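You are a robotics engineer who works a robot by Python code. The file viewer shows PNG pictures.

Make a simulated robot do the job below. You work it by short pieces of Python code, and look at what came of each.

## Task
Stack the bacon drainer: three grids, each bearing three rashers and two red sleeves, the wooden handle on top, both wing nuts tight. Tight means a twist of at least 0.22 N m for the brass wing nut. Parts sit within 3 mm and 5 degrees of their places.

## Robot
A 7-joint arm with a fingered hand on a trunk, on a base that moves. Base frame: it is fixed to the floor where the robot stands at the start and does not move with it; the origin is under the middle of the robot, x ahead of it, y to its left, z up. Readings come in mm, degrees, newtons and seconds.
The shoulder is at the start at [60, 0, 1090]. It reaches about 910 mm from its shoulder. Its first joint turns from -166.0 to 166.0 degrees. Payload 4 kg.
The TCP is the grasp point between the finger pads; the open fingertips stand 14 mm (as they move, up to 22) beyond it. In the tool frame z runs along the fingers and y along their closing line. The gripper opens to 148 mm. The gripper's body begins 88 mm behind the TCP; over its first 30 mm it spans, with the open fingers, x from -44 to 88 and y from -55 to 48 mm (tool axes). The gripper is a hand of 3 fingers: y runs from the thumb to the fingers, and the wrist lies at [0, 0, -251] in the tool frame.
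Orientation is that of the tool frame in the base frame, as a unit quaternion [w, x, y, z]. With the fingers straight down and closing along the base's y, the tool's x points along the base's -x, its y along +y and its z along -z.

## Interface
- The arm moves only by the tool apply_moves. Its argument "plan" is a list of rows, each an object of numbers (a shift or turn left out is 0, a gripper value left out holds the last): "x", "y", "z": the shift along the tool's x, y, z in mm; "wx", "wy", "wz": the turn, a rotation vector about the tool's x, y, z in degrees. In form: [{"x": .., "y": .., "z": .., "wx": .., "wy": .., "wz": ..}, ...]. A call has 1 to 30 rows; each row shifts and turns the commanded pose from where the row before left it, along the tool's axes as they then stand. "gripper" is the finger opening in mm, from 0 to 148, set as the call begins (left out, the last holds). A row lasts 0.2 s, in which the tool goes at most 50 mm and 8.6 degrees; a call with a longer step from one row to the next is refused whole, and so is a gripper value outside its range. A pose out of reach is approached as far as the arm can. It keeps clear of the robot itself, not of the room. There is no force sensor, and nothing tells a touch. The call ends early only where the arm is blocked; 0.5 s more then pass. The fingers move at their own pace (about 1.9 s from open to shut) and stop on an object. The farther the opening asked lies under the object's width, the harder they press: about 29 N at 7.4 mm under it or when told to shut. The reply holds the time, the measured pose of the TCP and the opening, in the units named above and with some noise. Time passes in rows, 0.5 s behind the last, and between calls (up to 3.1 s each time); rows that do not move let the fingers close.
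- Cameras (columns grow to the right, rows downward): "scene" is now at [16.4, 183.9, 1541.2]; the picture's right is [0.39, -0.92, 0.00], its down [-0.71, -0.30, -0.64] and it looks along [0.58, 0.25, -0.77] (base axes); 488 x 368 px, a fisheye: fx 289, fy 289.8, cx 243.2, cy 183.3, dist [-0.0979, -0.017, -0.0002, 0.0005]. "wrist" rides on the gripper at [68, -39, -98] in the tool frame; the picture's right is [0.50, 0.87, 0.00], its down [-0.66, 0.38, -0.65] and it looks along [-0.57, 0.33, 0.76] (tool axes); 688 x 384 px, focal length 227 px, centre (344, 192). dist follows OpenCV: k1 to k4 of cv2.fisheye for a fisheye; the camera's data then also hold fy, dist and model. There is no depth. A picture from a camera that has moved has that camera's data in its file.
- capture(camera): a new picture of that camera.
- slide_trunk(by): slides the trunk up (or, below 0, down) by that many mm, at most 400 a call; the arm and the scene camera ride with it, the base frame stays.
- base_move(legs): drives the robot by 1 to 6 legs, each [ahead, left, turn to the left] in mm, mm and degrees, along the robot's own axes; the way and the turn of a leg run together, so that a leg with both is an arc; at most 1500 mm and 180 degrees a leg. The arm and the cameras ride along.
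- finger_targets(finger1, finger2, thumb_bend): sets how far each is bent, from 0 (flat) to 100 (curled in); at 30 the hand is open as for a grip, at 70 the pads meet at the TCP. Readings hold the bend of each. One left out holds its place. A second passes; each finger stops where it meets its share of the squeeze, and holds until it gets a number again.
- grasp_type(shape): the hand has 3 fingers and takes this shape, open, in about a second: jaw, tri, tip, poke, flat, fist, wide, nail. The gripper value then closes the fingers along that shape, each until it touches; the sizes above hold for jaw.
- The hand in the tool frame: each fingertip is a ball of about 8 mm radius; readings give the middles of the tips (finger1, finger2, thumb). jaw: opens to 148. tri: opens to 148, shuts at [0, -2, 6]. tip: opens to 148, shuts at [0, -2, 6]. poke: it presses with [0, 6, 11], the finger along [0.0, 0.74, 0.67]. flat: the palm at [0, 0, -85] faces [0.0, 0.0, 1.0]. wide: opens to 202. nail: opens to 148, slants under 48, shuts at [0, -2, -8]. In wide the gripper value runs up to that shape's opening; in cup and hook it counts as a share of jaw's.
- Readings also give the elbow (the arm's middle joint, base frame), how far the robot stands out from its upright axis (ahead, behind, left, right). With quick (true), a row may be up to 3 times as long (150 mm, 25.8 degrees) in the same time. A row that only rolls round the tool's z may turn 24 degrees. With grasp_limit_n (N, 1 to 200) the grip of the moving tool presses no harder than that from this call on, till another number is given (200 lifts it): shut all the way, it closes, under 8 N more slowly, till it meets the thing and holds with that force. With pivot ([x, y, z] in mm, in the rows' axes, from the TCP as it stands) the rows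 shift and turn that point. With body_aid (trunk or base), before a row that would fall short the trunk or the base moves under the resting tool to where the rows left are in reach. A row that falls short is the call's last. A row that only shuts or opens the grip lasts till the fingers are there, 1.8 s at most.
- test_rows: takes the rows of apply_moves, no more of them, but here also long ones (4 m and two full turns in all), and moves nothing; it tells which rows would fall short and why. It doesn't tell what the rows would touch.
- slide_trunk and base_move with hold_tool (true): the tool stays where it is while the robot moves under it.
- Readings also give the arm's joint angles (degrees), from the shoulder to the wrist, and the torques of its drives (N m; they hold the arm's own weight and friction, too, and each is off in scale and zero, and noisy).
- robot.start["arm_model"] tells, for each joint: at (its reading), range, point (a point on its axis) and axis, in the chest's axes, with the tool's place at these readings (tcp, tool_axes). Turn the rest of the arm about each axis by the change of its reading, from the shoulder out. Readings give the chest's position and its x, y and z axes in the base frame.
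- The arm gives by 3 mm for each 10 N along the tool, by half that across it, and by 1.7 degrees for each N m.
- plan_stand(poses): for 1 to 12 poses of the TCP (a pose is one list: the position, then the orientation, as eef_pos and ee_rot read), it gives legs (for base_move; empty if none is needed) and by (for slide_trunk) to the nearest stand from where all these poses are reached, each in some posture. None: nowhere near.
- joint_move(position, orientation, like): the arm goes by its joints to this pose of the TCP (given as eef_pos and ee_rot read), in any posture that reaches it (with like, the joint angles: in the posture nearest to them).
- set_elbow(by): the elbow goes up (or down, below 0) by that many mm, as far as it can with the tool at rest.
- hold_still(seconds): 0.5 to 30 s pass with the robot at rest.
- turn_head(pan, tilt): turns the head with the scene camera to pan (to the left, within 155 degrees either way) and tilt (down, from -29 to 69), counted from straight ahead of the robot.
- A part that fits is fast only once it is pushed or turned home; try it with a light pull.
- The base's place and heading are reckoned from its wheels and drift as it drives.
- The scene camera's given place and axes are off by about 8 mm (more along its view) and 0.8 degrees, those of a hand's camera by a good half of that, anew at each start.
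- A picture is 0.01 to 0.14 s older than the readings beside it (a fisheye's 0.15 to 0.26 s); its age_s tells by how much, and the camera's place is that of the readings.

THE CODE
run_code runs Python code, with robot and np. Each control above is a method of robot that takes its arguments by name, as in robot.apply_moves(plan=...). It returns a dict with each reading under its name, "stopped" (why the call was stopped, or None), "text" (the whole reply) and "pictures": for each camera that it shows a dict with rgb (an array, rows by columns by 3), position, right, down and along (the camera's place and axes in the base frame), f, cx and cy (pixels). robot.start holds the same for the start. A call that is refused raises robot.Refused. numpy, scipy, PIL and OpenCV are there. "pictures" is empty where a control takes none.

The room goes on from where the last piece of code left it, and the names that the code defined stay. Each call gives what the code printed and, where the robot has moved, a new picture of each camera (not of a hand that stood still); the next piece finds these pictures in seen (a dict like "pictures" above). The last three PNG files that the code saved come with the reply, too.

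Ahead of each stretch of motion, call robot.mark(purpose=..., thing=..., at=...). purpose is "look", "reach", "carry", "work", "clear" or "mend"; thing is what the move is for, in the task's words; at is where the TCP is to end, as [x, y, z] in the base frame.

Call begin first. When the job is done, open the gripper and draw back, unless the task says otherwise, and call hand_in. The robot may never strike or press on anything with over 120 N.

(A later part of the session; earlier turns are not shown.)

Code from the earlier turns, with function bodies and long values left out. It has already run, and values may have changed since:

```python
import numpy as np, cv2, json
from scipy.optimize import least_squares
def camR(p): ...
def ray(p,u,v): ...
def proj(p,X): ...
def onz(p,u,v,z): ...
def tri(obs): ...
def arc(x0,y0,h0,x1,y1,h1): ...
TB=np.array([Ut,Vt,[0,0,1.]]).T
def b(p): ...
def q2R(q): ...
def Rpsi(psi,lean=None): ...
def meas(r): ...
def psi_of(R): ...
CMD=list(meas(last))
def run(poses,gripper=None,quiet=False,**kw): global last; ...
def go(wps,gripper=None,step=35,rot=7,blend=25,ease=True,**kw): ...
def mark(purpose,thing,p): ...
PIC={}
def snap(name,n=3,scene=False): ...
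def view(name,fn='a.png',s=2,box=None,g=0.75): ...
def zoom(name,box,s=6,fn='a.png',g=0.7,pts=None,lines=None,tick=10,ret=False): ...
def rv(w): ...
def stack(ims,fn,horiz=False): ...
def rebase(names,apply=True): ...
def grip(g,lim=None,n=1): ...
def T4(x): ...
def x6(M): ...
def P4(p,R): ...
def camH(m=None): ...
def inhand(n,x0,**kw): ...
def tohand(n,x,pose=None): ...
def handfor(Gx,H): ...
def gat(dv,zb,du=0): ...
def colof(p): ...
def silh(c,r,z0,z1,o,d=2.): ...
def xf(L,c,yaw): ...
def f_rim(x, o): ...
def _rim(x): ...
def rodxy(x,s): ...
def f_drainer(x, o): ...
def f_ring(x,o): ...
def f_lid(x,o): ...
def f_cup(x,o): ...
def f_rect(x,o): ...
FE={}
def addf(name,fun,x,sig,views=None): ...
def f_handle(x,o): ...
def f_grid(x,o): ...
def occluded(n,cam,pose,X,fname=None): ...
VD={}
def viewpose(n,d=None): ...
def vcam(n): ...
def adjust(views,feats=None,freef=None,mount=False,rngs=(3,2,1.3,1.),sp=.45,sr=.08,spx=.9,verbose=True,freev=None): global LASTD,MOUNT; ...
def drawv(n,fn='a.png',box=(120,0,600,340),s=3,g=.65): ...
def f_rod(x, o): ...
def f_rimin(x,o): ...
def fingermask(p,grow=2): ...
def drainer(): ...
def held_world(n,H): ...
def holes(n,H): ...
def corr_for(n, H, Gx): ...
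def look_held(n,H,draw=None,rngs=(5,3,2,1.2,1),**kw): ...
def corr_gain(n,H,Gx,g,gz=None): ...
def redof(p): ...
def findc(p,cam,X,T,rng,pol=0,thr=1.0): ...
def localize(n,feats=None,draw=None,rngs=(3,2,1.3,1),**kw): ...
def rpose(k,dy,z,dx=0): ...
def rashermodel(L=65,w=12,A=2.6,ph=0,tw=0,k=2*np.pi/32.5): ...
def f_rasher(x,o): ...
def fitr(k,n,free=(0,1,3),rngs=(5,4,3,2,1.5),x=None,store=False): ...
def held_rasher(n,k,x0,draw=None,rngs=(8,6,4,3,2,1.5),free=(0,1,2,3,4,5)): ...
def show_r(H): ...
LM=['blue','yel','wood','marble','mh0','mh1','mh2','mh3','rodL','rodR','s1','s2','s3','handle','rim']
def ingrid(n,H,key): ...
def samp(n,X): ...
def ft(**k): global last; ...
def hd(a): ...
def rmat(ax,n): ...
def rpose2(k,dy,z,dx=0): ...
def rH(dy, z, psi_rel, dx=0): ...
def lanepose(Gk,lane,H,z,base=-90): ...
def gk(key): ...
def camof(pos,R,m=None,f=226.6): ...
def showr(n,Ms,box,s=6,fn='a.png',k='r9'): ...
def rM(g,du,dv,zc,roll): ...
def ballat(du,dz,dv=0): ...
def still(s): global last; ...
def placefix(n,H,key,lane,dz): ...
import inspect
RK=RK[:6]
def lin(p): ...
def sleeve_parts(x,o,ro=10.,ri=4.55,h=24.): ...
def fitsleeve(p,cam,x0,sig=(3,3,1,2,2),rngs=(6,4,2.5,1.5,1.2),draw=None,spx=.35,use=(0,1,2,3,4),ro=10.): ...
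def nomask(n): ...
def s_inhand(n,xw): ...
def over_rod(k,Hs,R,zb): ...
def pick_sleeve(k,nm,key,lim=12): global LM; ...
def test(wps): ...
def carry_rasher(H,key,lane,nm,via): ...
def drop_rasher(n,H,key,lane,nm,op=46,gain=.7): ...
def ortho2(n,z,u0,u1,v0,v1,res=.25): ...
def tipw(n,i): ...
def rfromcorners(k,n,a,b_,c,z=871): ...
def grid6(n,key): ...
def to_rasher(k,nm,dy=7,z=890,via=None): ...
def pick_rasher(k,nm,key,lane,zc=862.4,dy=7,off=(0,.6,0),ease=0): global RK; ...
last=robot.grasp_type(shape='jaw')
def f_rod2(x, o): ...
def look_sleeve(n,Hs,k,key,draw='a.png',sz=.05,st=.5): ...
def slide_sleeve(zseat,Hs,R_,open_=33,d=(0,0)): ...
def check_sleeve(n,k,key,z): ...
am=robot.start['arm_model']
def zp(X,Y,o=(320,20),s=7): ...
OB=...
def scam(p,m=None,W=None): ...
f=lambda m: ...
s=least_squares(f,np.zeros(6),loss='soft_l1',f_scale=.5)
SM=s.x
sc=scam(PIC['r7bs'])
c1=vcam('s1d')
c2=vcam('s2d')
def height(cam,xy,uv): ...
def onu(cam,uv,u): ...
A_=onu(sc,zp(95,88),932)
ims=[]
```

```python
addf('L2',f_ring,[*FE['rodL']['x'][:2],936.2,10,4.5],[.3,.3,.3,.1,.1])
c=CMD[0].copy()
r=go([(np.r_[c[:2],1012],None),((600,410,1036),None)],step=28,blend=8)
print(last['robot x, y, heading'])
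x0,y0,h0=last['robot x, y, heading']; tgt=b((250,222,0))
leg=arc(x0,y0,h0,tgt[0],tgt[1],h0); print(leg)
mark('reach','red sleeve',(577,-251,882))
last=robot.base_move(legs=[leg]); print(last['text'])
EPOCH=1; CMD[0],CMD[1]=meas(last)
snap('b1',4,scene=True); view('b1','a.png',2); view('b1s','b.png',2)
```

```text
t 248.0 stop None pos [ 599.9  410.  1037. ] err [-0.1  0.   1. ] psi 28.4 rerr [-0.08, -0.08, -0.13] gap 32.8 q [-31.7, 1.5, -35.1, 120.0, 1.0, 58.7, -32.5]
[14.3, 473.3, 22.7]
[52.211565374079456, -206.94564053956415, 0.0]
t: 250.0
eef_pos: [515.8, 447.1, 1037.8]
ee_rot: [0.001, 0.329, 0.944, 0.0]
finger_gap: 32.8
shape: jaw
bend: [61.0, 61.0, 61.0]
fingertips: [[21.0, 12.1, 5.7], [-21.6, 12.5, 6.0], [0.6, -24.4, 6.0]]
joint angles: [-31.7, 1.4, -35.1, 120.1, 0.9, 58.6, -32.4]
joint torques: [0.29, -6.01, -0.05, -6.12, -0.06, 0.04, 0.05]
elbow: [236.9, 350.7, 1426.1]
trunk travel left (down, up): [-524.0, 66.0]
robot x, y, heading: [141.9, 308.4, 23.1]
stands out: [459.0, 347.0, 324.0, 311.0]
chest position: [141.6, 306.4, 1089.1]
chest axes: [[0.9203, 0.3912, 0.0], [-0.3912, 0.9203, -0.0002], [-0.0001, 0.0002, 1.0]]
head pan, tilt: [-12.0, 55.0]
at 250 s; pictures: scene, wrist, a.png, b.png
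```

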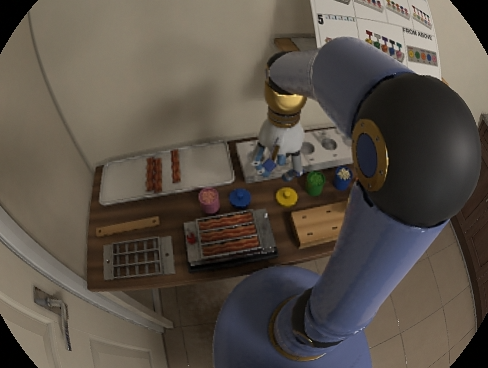

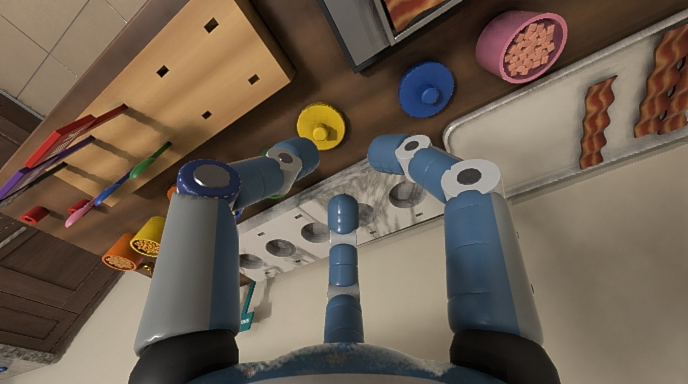

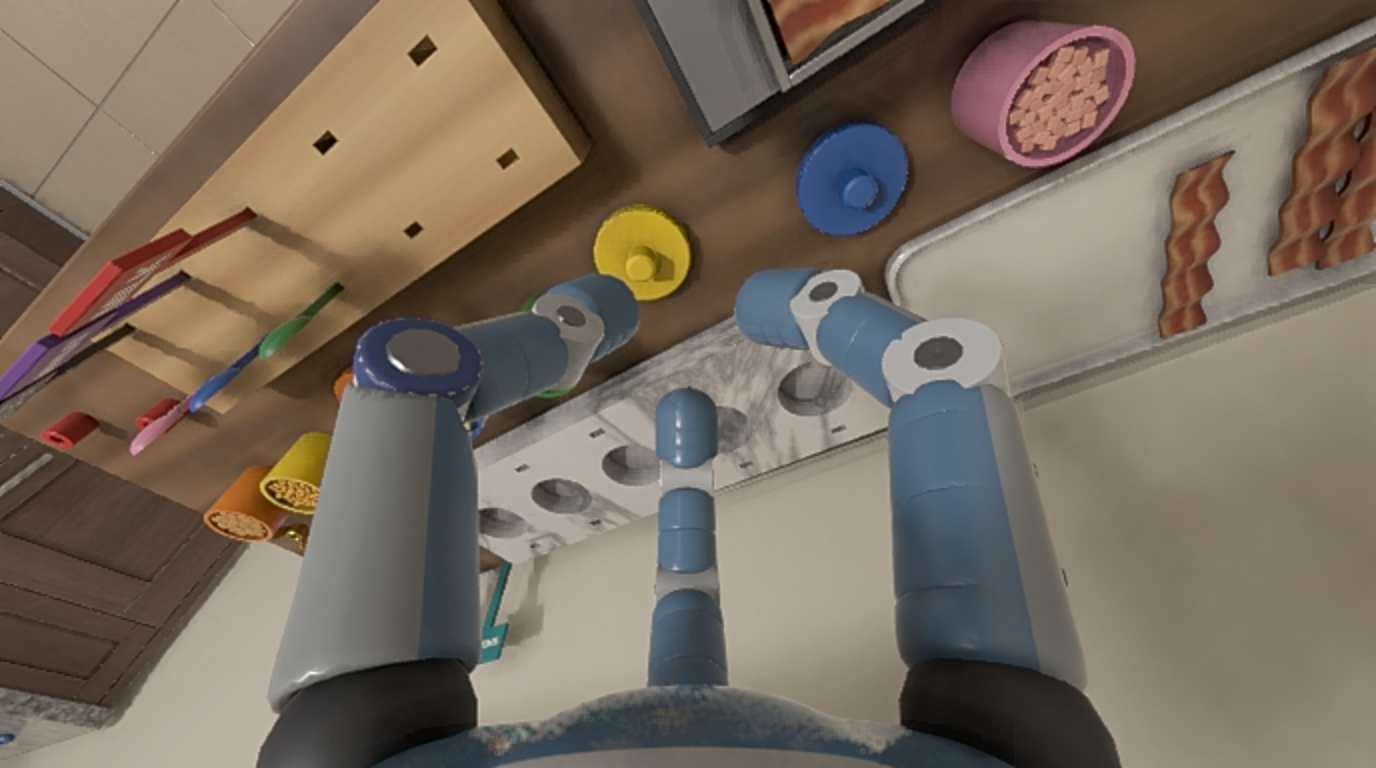

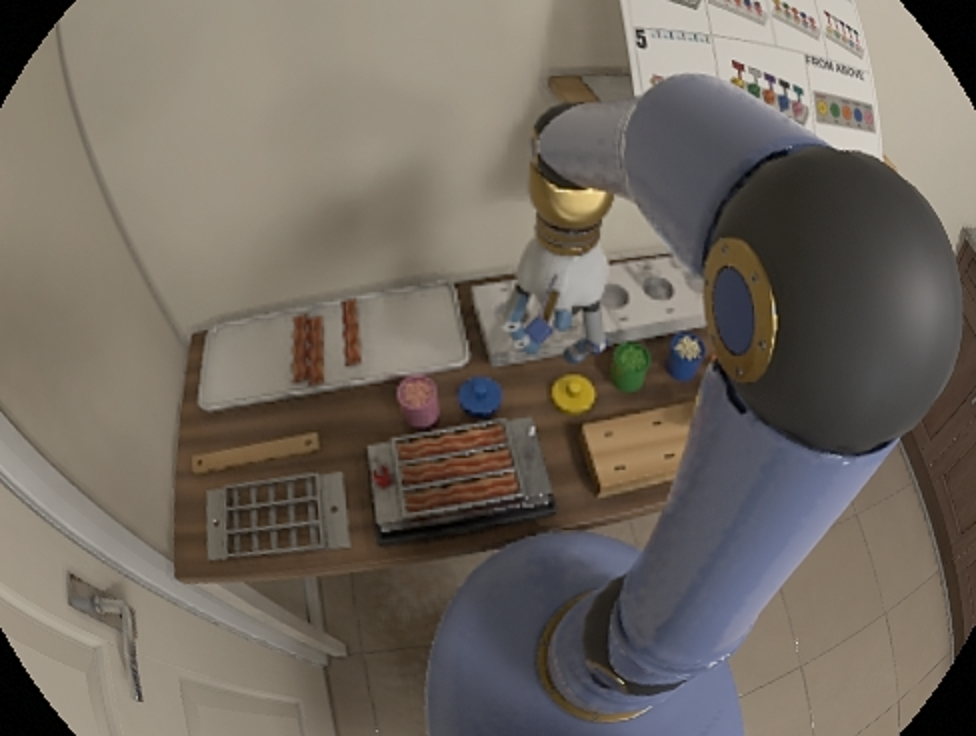

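```python
WO=np.eye(4)
def b(p): return TB@(np.linalg.inv(WO)@np.r_[np.array(p,float),1])[:3]
def meas(r): return WO[:3,:3]@TB.T@np.array(r['eef_pos'],float)+WO[:3,3],WO[:3,:3]@TB.T@q2R(r['ee_rot'])
def toT(p):
    q=dict(p)
    for k in ('position','right','down','along'): q[k]=WO[:3,:3]@TB.T@np.array(p[k],float)
    q['position']=q['position']+WO[:3,3]; return q
def relocate(n,feats,rngs=(12,9,6,4,3,2,1.3,1)):
    # planar correction of the odometry from one located picture
    global WO
    PIC[n]['sig']=[8,8,.8,.12,.12,.8]; localize(n,feats=feats,rngs=rngs)
    p0=PIC[n]['prior'][0]; d=VD[n].copy(); Rz=rv([0,0,d[5]]); D=P4(p0+[d[0],d[1],0]-Rz@p0,Rz); WO=D@WO
    CMD[0]=Rz@CMD[0]+D[:3,3]; CMD[1]=Rz@CMD[1]
    for m in (n,n+'s'):
        if m not in PIC: continue
        p=PIC[m]; p['position']=Rz@p['position']+D[:3,3]
        for k in ('right','down','along'): p[k]=Rz@p[k]
    p=PIC[n]; p['tcp']=Rz@p['tcp']+D[:3,3]; p['R']=Rz@p['R']; p['cmd']=(CMD[0].copy(),CMD[1].copy()); del p['prior']; VD[n]=np.r_[0,0,d[2:5],0]; p['epoch']=EPOCH
    print('WO',np.round(x6(WO),2))
# the commanded pose is where the arm was told to be, carried along by the base
CMD[0]=CMD[0]-[0,0,1.3]; CMD[1]=Rpsi(psi_of(CMD[1])+.13); PIC['b1']['cmd']=(CMD[0].copy(),CMD[1].copy())
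relocate('b1',LM+['G2','pink']+RK[-2:]); localize('b1',feats=LM+['G2','pink']); drawv('b1','a.png',(0,0,688,384),2); print(RK,CMD[0],psi_of(CMD[1]))
zoom('b1',(10,170,170,285),8,'b.png')
sb=scam(PIC['b1s']); print('shelf back left',tri([(sc,*zp(95,88)),(sb,274.2,38)]))
```

```text
b1 [-0.88, -2.09, 0.53, 0.03, -0.07, -0.1] sd [0.14, 0.14, 0.16] vs cmd [-1.2 -2.2  1.4] [-0.0, -0.14, -0.18] n 599
WO [-1.2 -0.9  0.   0.   0.  -0.1]
b1 [0.26, 0.22, 0.36, -0.07, -0.01, -0.01] sd [0.18, 0.17, 0.18] vs cmd [-0.   0.1  1.2] [-0.1, -0.08, -0.1] n 490
['r4', 'r5', 'r6'] [ 649.3  205.7 1036.5] 28.400472518209398
shelf back left (array([ 938.2,  132.5, 1213.4]), [1.3, 1.3])
at 250 s; pictures: a.png, b.png
```

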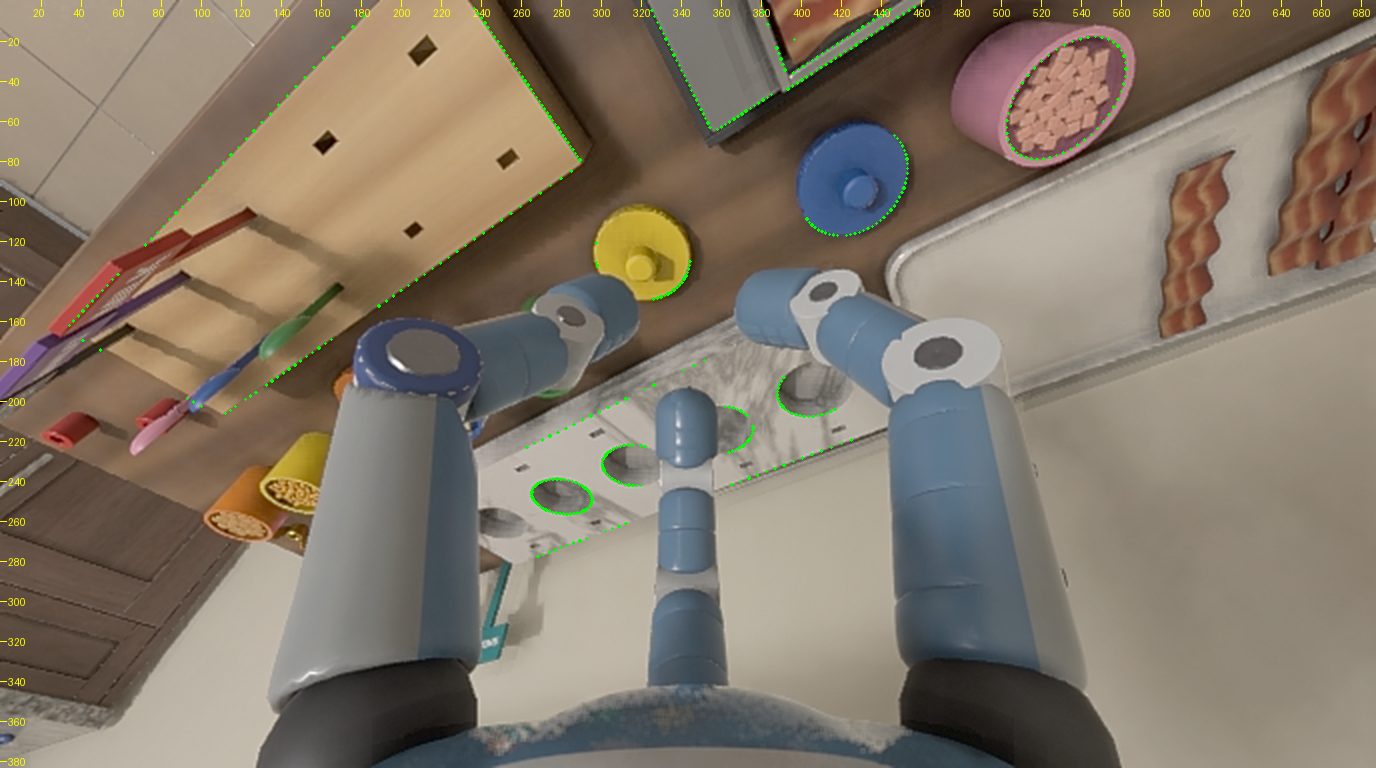

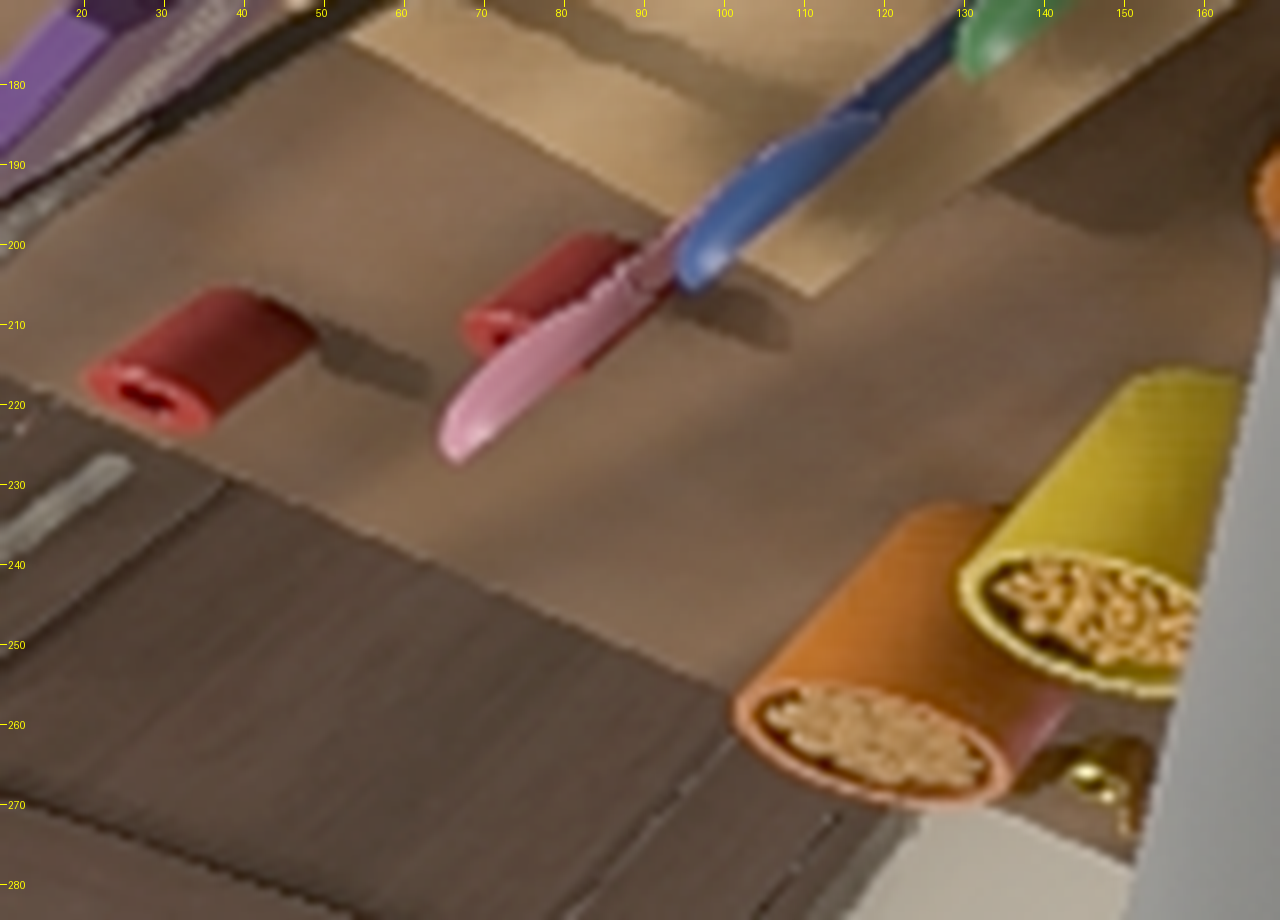

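```python
cb=vcam('b1'); s5p=onz(cb,28,219,884.2); s4p=onz(cb,74.5,212.5,884.2); print(s4p,s5p)
s4p=(s4p+np.array([578.1,-251,884.2]))/2
addf('s4',f_ring,[*s4p,10,4.5],[4,4,.1,.1,.1]); addf('s5',f_ring,[*s5p,10,4.5],[4,4,.1,.1,.1])
test([((635,20,1040),-12),((592,-215,1030),-66),((s4p[0],s4p[1],882),-75)])
r=go([((635,20,1040),-12),((594,-205,1030),-64),(np.r_[s4p[:2]+[1,-1],975],-75),(np.r_[s4p[:2],925],-75)],step=38,rot=7.5,blend=20)
snap('s4a',4,scene=True); view('s4a','a.png',2); view('s4as','b.png',2)
```

```text
[ 579.2 -255.9  884.2] [ 545.7 -338.2  884.2]
every row is in reach
fingertips at the last pose, as now bent (base frame): [[656.0, 0.0, 877.0], [623.0, -26.0, 877.0], [617.0, 16.0, 877.0]]
t 253.8 stop None pos [ 578.2 -255.   925.7] err [-0.4 -1.5  0.7] psi -75.1 rerr [0.11, -0.01, -0.13] gap 32.8 q [31.2, 52.7, -50.5, 79.3, 41.7, 67.4, -11.6]
at 254 s; pictures: scene, wrist, a.png, b.png
```

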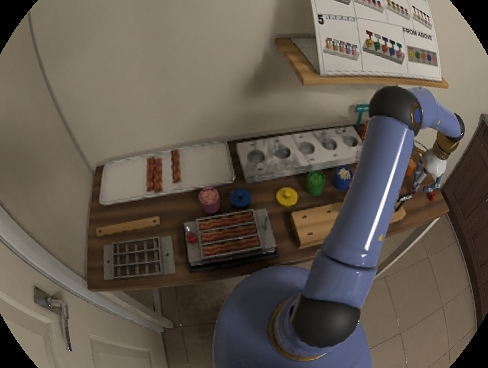

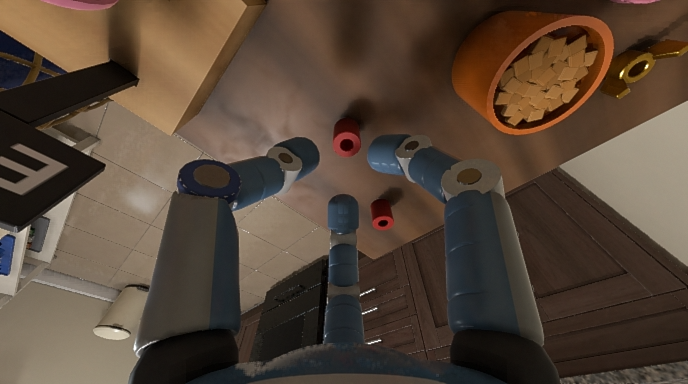

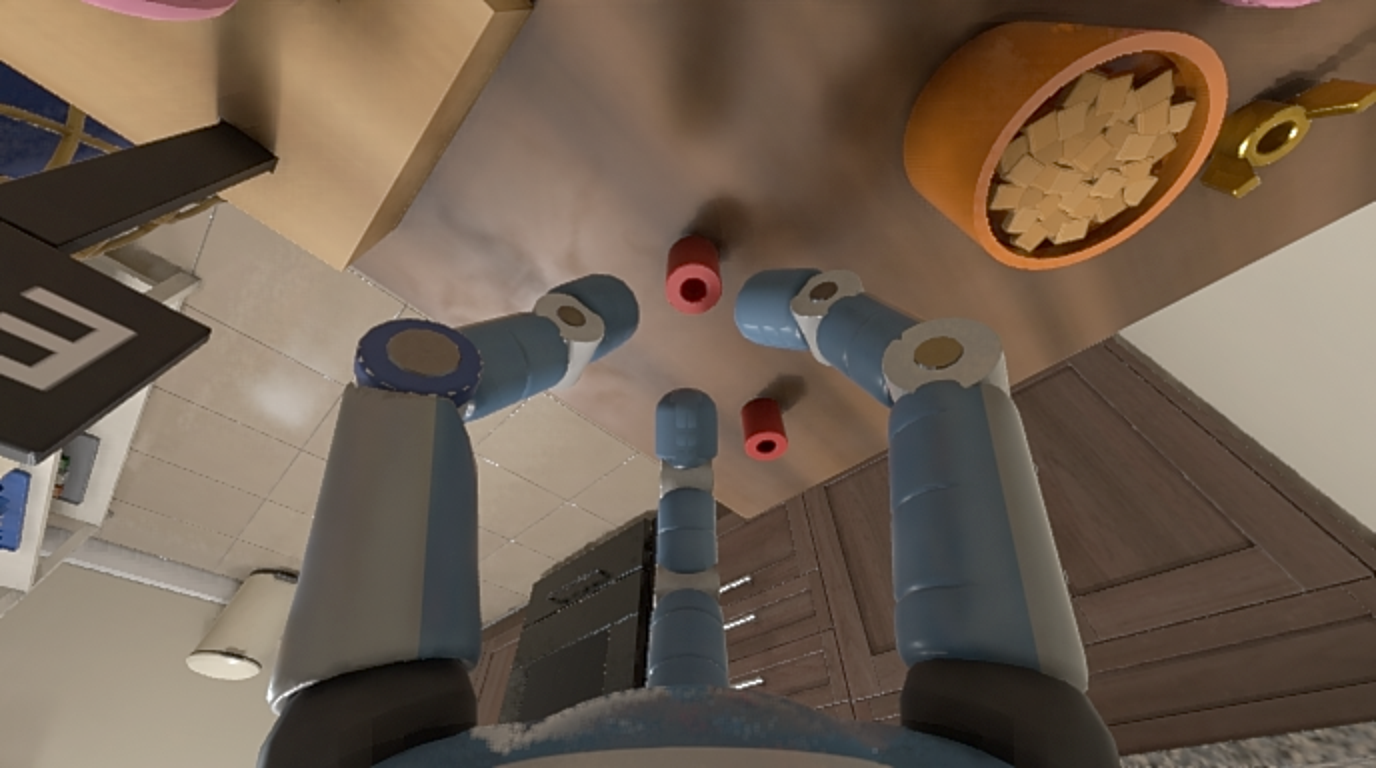

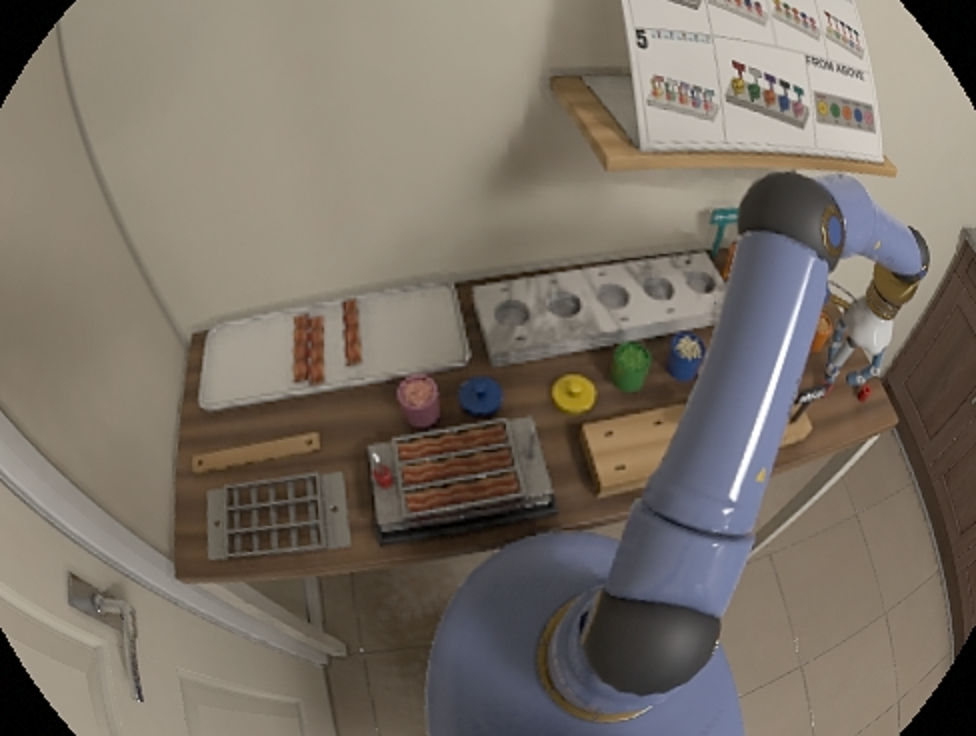

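```python
print(TB.T@np.array(last['elbow']))
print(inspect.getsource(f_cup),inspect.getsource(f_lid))
c=vcam('s4a'); oc=onz(c,552,73,910.6); print(oc)
addf('ocup',f_cup,[*oc,22.8],[4,4,.3,.3])
x4=fitsleeve(PIC['s4a'],c,[*onz(c,346.5,144.5,884.2),0,0,0],sig=(3,3,.02,.1,.1),ro=9.87); x5=fitsleeve(PIC['s4a'],c,[*onz(c,383,222.5,884.2),0,0,0],sig=(3,3,.02,.1,.1),ro=9.87)
for k,x in (('s4',x4),('s5',x5)): addf(k,f_ring,[*x[:2],884.3,10,4.5],[2,2,.05,.05,.05])
adjust(['s4a','b1'],feats=LM+['G2','pink','s4','s5','ocup'],freef=['s4','s5','ocup'],rngs=(5,3,2,1.3,1)); drawv('s4a','a.png',(0,0,688,384),2)
zoom('s4a',(590,25,688,110),12,'b.png')
```

```text
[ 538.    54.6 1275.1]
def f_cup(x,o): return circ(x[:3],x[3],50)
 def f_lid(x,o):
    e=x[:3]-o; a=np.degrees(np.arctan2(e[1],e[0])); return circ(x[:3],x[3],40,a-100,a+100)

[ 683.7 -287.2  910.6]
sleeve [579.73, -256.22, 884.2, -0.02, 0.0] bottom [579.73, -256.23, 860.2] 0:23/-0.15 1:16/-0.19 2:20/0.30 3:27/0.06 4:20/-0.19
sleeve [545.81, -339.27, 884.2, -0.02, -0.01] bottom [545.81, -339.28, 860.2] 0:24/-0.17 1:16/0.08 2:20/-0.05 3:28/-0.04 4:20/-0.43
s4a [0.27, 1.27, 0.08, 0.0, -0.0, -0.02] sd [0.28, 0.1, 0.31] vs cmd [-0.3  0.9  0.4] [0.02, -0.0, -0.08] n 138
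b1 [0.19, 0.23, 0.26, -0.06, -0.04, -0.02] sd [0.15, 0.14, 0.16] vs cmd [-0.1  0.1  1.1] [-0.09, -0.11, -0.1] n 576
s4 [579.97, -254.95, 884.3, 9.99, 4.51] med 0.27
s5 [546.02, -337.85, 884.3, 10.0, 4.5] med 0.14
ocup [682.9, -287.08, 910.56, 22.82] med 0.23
at 254 s; pictures: a.png, b.png
```

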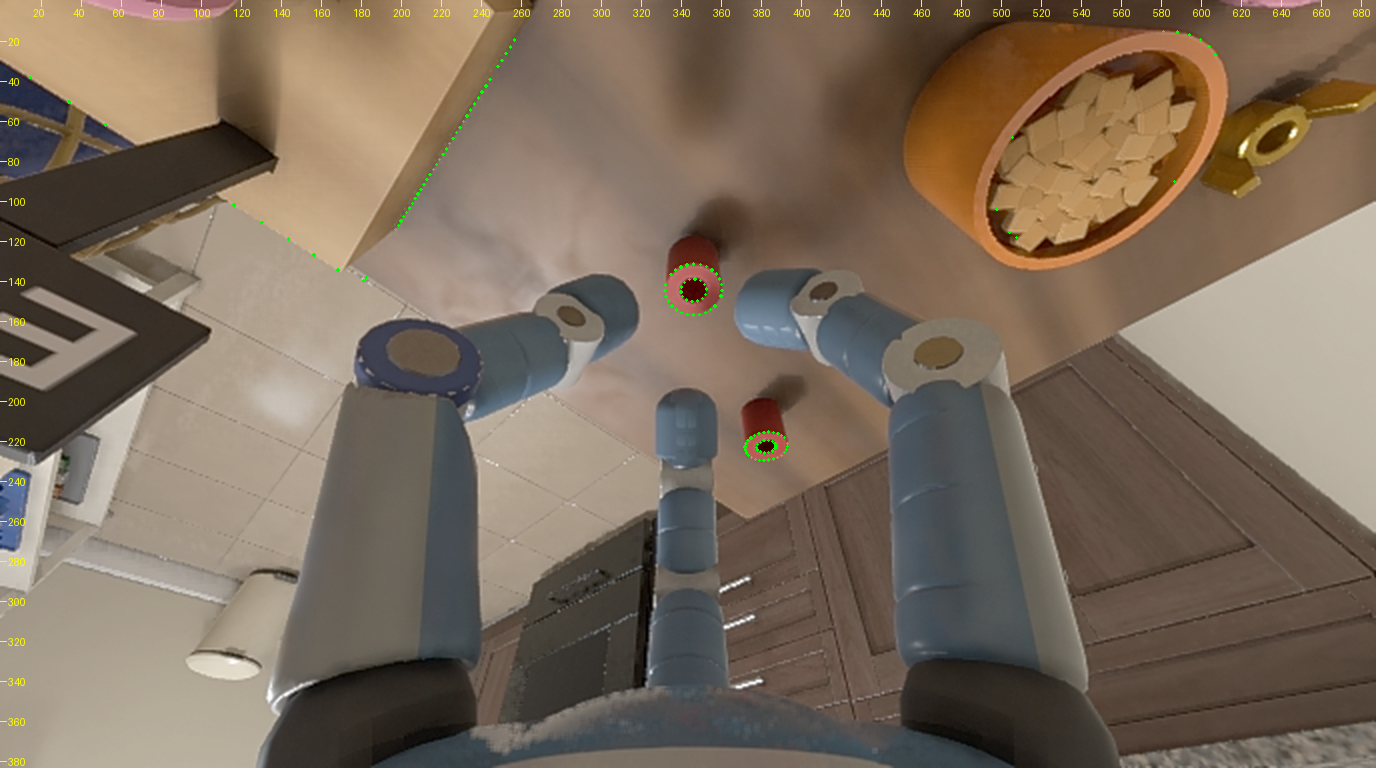

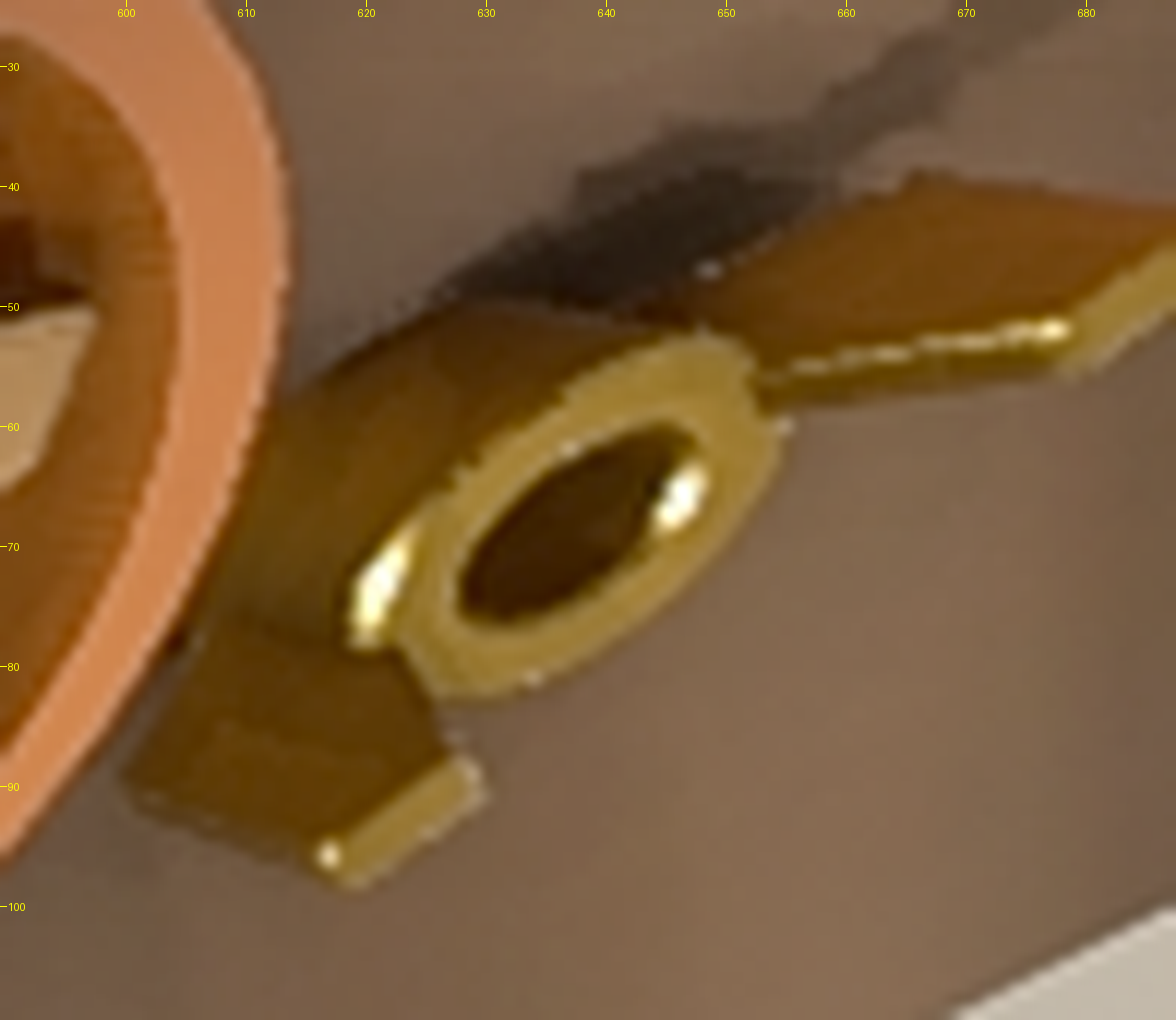

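```python
VD['s4a']=np.zeros(6); del FE['ocup']
for k,x in (('s4',x4),('s5',x5)): addf(k,f_ring,[*x[:2],884.3,10,4.5],[2,2,.05,.05,.05])
p=np.r_[x4[:2]+[.2,.4],881.0]; R_=Rpsi(-75)
r=go([(p+[0,0,14],R_),(p,R_)],step=15,blend=0)
def pick_sleeve2(k,nm,feats,lim=12):
    snap(nm+'b',4); localize(nm+'b',feats=feats+[k])
    x=fitsleeve(PIC[nm+'b'],vcam(nm+'b'),[*FE[k]['x'][:2],884.2,0,0,0],sig=(3,3,.02,.1,.1),ro=9.87); print('off',x[:3]-viewpose(nm+'b')[0])
    assert np.linalg.norm((x[:3]-viewpose(nm+'b')[0])[:2])<3
    r=grip(0,lim); snap(nm+'c',4); FE.pop(k)
    PIC[nm+'c']['prior']=viewpose(nm+'b')
    xw=fitsleeve(nomask(nm+'c'),vcam(nm+'c'),[*x[:2],884.2,0,0,0],sig=(3,3,.02,.3,.3),use=(0,1,2,4),ro=9.87,draw='a.png')
    Hs=s_inhand(nm+'c',xw); print('Hs',Hs); return Hs
Hs=pick_sleeve2('s4','s4',['s5'])
```

```text
t 255.2 stop None pos [ 578.6 -253.8  880.2] err [-1.3  2.  -0.8] psi -75.1 rerr [0.0, 0.0, -0.13] gap 32.8 q [32.4, 56.0, -47.7, 80.6, 43.8, 62.6, -12.9]
s4b [-0.34, -0.37, 0.81, -0.03, 0.01, -0.0] sd [0.2, 0.23, 0.26] vs cmd [-1.2  0.7  0.8] [-0.05, 0.02, -0.06] n 67
sleeve [579.79, -256.33, 884.2, -0.02, 0.01] bottom [579.79, -256.34, 860.2] 0:4/-0.05 1:16/-0.02 2:13/0.51 3:19/0.01 4:16/-0.22
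off [ 1.1 -1.2  2.4]
t 256.5 stop None pos [ 578.7 -254.   880.5] err [-1.3  1.9 -0.5] psi -75.1 rerr [0.0, 0.0, -0.13] gap 15.4 q [32.4, 56.0, -47.7, 80.6, 43.7, 62.6, -12.9]
tips [[14.6, 7.5, 4.9], [-12.3, 5.9, 4.7], [0.2, -13.5, 5.0]] [66.0, 67.0, 66.0]
sleeve [579.4, -256.8, 884.2, 0.03, 0.03] bottom [579.39, -256.79, 860.2] 0:20/0.61 1:16/0.14 2:16/0.42 4:13/0.26
Hs [1.8 0.3 2.4 0.  0.1 0. ]
at 257 s; pictures: scene, wrist, a.png
```

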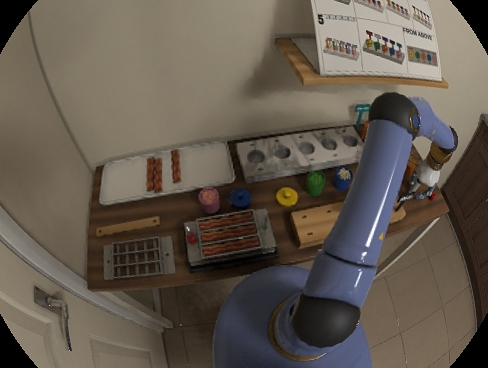

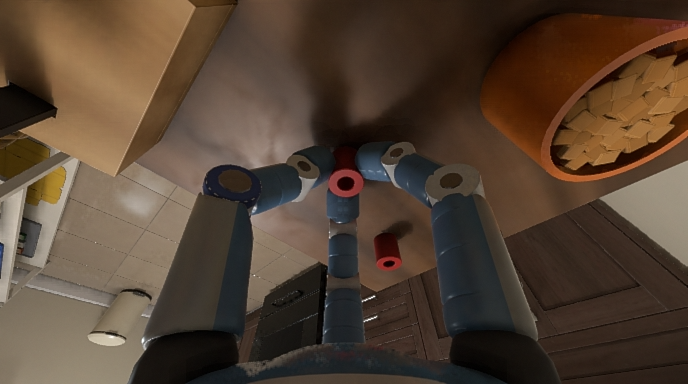

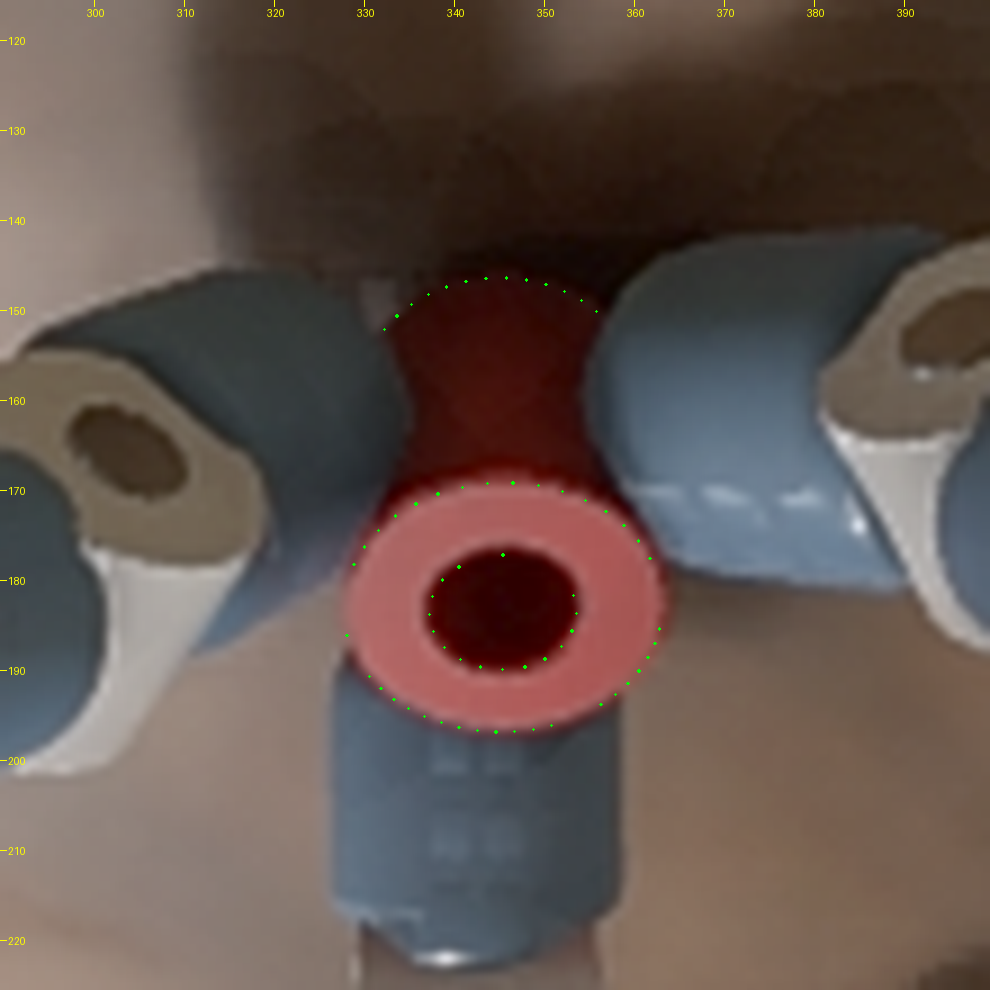

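```python
Hs=np.array([1.7,.45,2.4,0,0,0]); R_=Rpsi(-31.5)
p=over_rod('rodR',Hs,R_,FE['rodR']['x'][2]+3.5); print(p)
mark('carry','red sleeve',over_rod('rodR',Hs,R_,914))
c=CMD[0].copy()
r=go([(c+[2,-1,70],None),((600,-215,1030),-70),((615,0,1042),-50),(p+[4,-30,17],-33),(p+[0,0,8],-31.5),(p,-31.5)],step=38,blend=14)
H2,e=look_sleeve('s4d',Hs,'rodR','G2')
```

```text
[ 575.3  250.9 1014.4]
t 260.6 stop None pos [ 575.3  251.8 1016.7] err [0.1 0.9 2.3] psi -31.4 rerr [-0.04, -0.25, 0.09] gap 15.3 q [-46.7, -11.7, -36.5, 135.0, -8.7, 54.6, 46.9]
sleeve [2.32, 1.76, 2.4, -1.63, -0.08] bottom [2.36, 1.07, -21.59] 0:24/-0.04 1:16/0.06 2:20/0.39 4:14/-0.01
s4d [0.5, -0.15, 0.22, -0.06, -0.01, 0.0] sd [0.11, 0.17, 0.21] vs cmd [0.6 0.2 1.6] [-0.14, -0.18, 0.06] n 669
bottom-rod [1.58, 0.33, 5.08] tilt [0.6, 1.57]
at 261 s; pictures: scene, wrist, a.png
```

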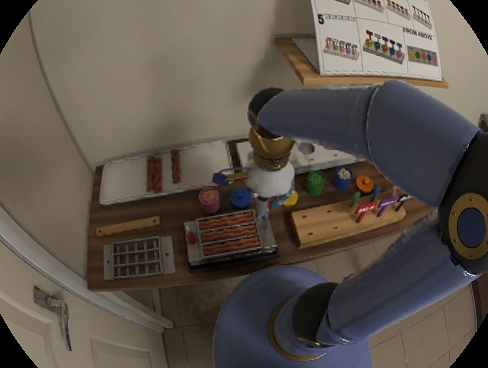

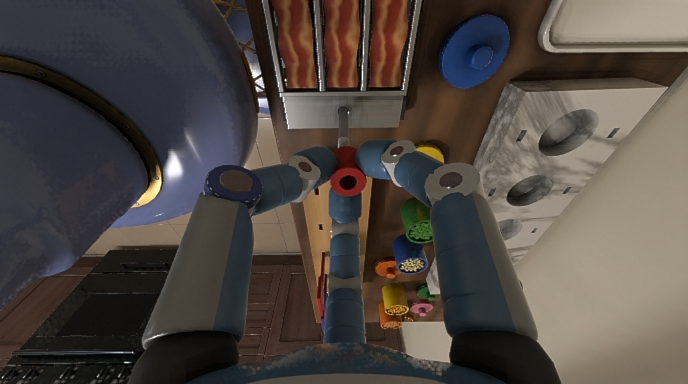

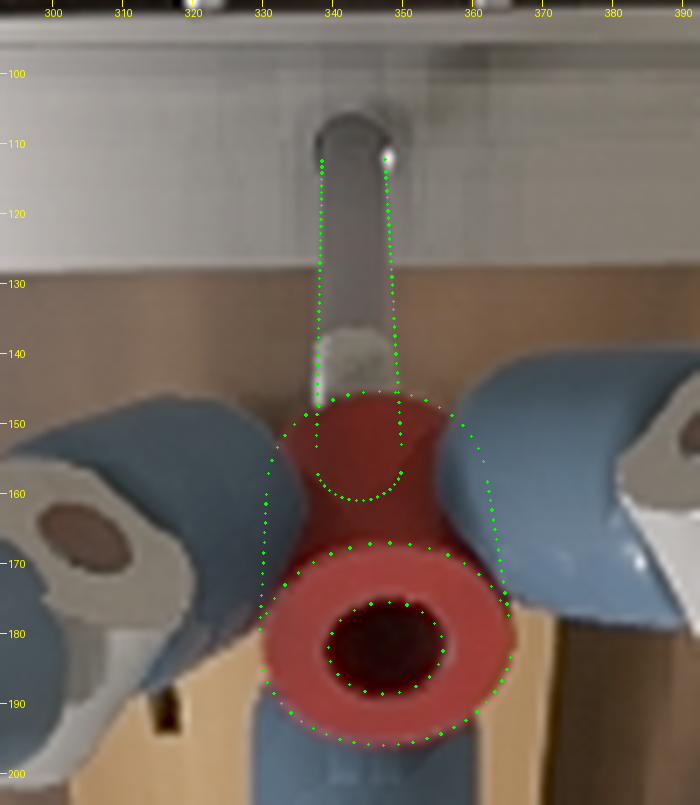

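```python
def free_z(n,Hs):
    return fitsleeve(nomask(n),camH(),Hs,sig=(3,3,5,1,1),use=(0,1,2,4),rngs=(2,1.5,1.2,1.2),ro=9.9)
for n,h in (('s2d',[1.36,-.33,2,0,0,0]),('s2e',[1.36,-.33,2,0,0,0]),('s2f',[1.36,-.33,2,0,0,0]),('s4d',H2),('s3d',[-.7,-.8,2.6,0,0,0]),('s3e',[-.7,-.8,2.6,0,0,0]),('s1d',[1.1,.4,.3,0,0,0]),('s1f',[1.1,.4,.3,0,0,0])):
    print(n,end=' '); free_z(n,np.array(h,float))
stack([zoom(n,(315,135,375,235),8,ret=True) for n in ('s2e','s4c','s4d')],'a.png',True)
```

```text
s2d sleeve [1.6, -0.73, 1.36, -0.53, -0.51] bottom [1.81, -0.95, -22.64] 0:24/-0.06 1:16/-0.12 2:19/0.45 4:13/-0.04
s2e sleeve [1.48, -0.64, 1.66, -0.48, -1.07] bottom [1.93, -0.84, -22.34] 0:24/-0.05 1:16/-0.06 2:20/0.45 4:14/-0.05
s2f sleeve [1.61, -0.78, 1.53, -1.1, -1.17] bottom [2.1, -1.24, -22.46] 0:24/-0.05 1:16/-0.09 2:19/0.48 4:13/-0.05
s4d sleeve [2.19, 2.0, 2.74, -2.02, -0.13] bottom [2.24, 1.16, -21.24] 0:24/-0.17 1:16/-0.07 2:20/0.33 4:14/0.00
s3d sleeve [-0.21, -1.65, 1.34, 0.12, 0.19] bottom [-0.29, -1.6, -22.66] 0:24/-0.05 1:13/-0.40 2:15/-0.05 4:14/-0.06
s3e sleeve [-0.04, -1.65, 1.28, 0.38, 0.19] bottom [-0.12, -1.49, -22.72] 0:24/-0.05 1:14/-0.34 2:15/0.07 4:13/-0.02
s1d sleeve [1.25, 0.23, -0.03, -1.39, -0.77] bottom [1.58, -0.35, -24.02] 0:24/-0.04 1:12/0.01 2:15/0.23 4:15/-0.05
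s1f sleeve [1.1, 0.54, 0.38, -1.55, -0.67] bottom [1.38, -0.11, -23.61] 0:24/0.07 1:10/0.15 2:16/0.23 4:13/-0.06
at 261 s; pictures: a.png
```

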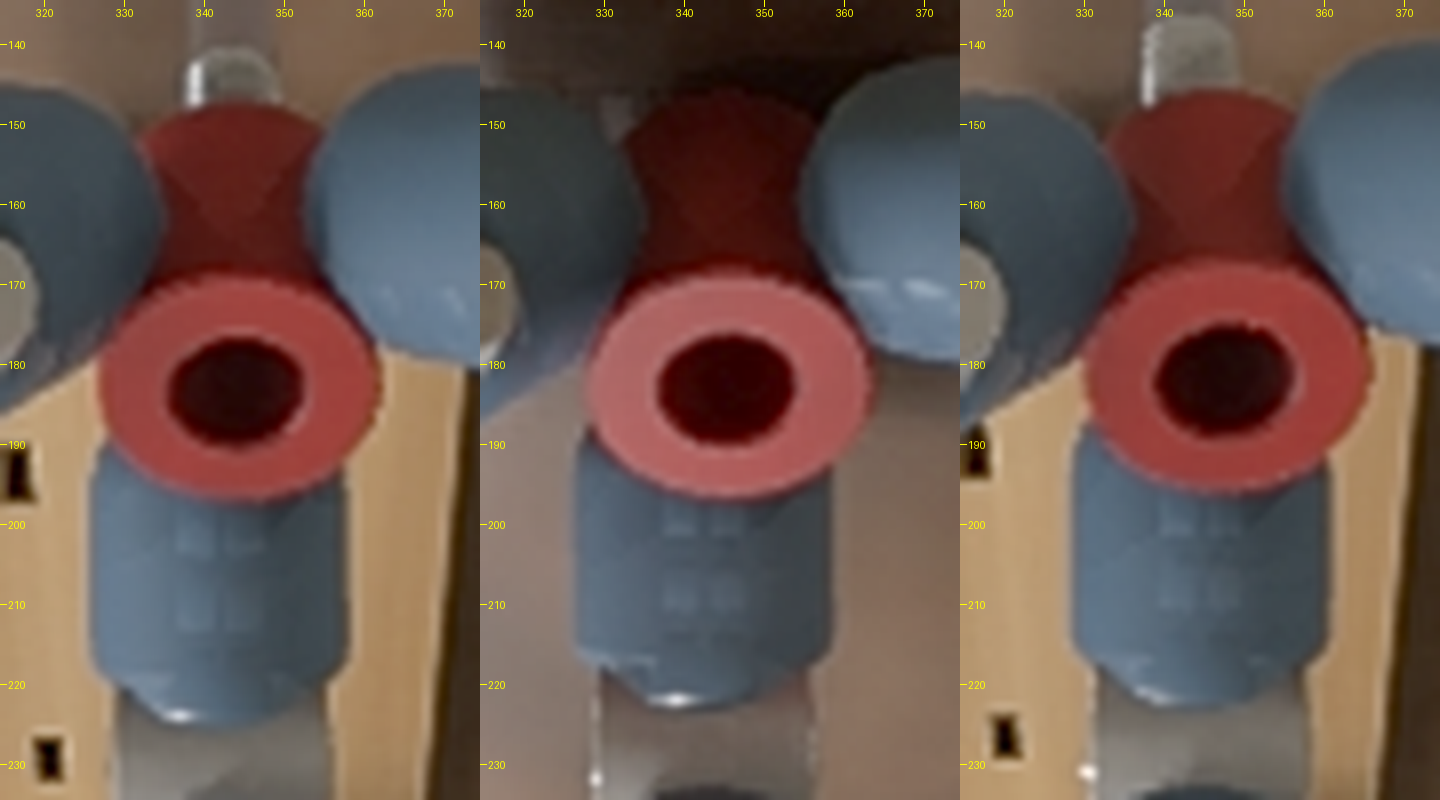

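```python
Hs=H2.copy(); Hs[2]=2.7; Hs[:2]+=.23*hd(120)[:2]
r=run([(CMD[0]+[-1.1,-.35,-3.6],R_)])
H2,e=look_sleeve('s4e',Hs,'rodR','G2'); free_z('s4e',H2)
```

```text
t 261.1 stop None pos [ 573.5  248.9 1011.8] err [-0.7 -1.6  1. ] psi -31.6 rerr [-0.07, -0.14, -0.08] gap 14.8 q [-46.5, -11.4, -36.8, 135.7, -8.5, 53.6, 46.5]
sleeve [2.34, 1.78, 2.7, -1.79, -0.22] bottom [2.43, 1.03, -21.29] 0:24/-0.15 1:16/-0.06 2:20/0.44 4:13/-0.07
s4e [0.97, 0.96, -0.27, 0.03, 0.0, 0.07] sd [0.1, 0.16, 0.21] vs cmd [0.5 0.1 0.7] [0.01, -0.14, 0.06] n 682
bottom-rod [0.41, -0.17, 0.9] tilt [0.61, 1.63]
sleeve [2.35, 1.75, 2.65, -1.89, -0.28] bottom [2.47, 0.96, -21.34] 0:24/-0.07 1:16/-0.06 2:20/0.39 4:13/-0.04
at 261 s; pictures: scene, wrist, a.png
```

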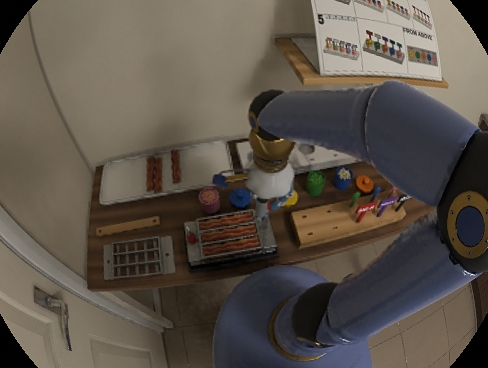

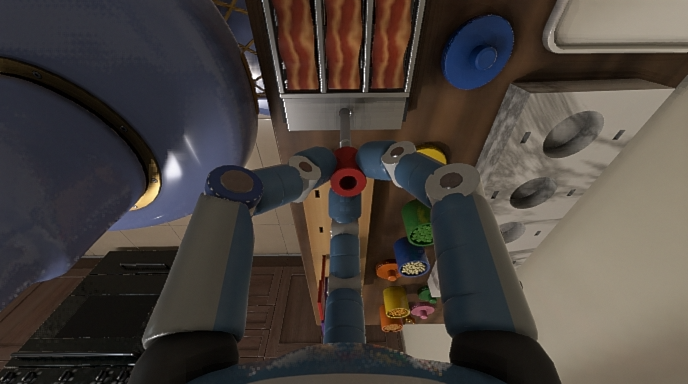

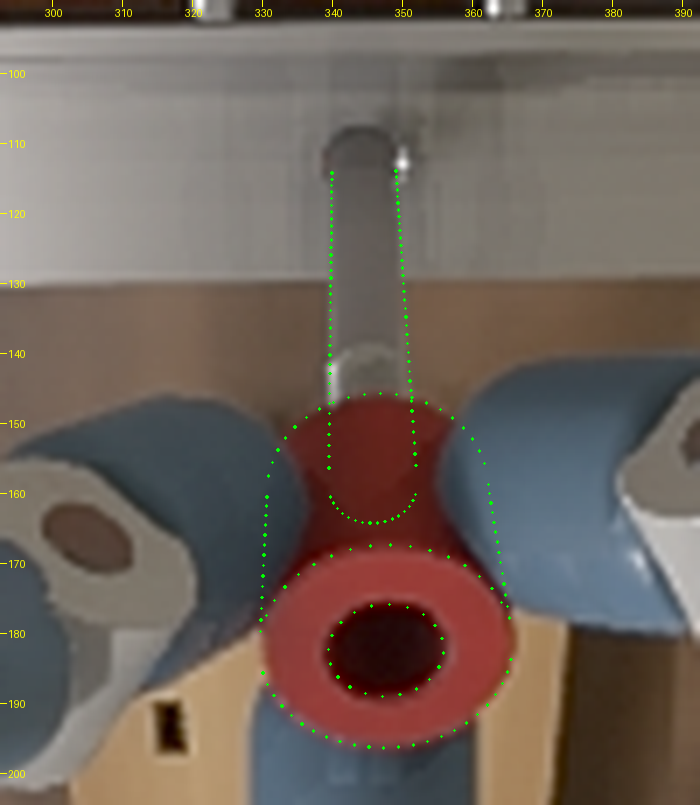

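```python
r=run([(CMD[0]+[-.25,0,-2.5],R_),(CMD[0]+[-.25,0,-5.2],R_)]); print(r['fingertips'],r['joint torques'])
H2,e=look_sleeve('s4f',Hs,'rodR','G2')
```

```text
t 262.0 stop None pos [ 573.1  250.8 1006. ] err [-0.9  0.3  0.4] psi -31.6 rerr [-0.07, -0.14, -0.08] gap 15.8 q [-46.5, -10.9, -36.9, 136.4, -8.3, 52.5, 46.3]
[[15.2, 7.8, 6.5], [-11.2, 6.4, 4.9], [0.1, -13.4, 4.7]] [0.2, -2.0, 0.8, -5.41, 0.33, 0.06, -0.02]
sleeve [2.42, 1.39, 2.7, -1.96, -0.3] bottom [2.55, 0.57, -21.28] 0:24/-0.01 1:16/0.05 2:19/0.44 4:14/0.01
s4f [0.35, 0.34, 0.24, -0.01, 0.0, 0.05] sd [0.1, 0.16, 0.2] vs cmd [-0.1  0.2  0.6] [-0.05, -0.13, 0.03] n 690
bottom-rod [-0.6, -0.49, -4.36] tilt [0.64, 1.88]
at 262 s; pictures: scene, wrist, a.png
```

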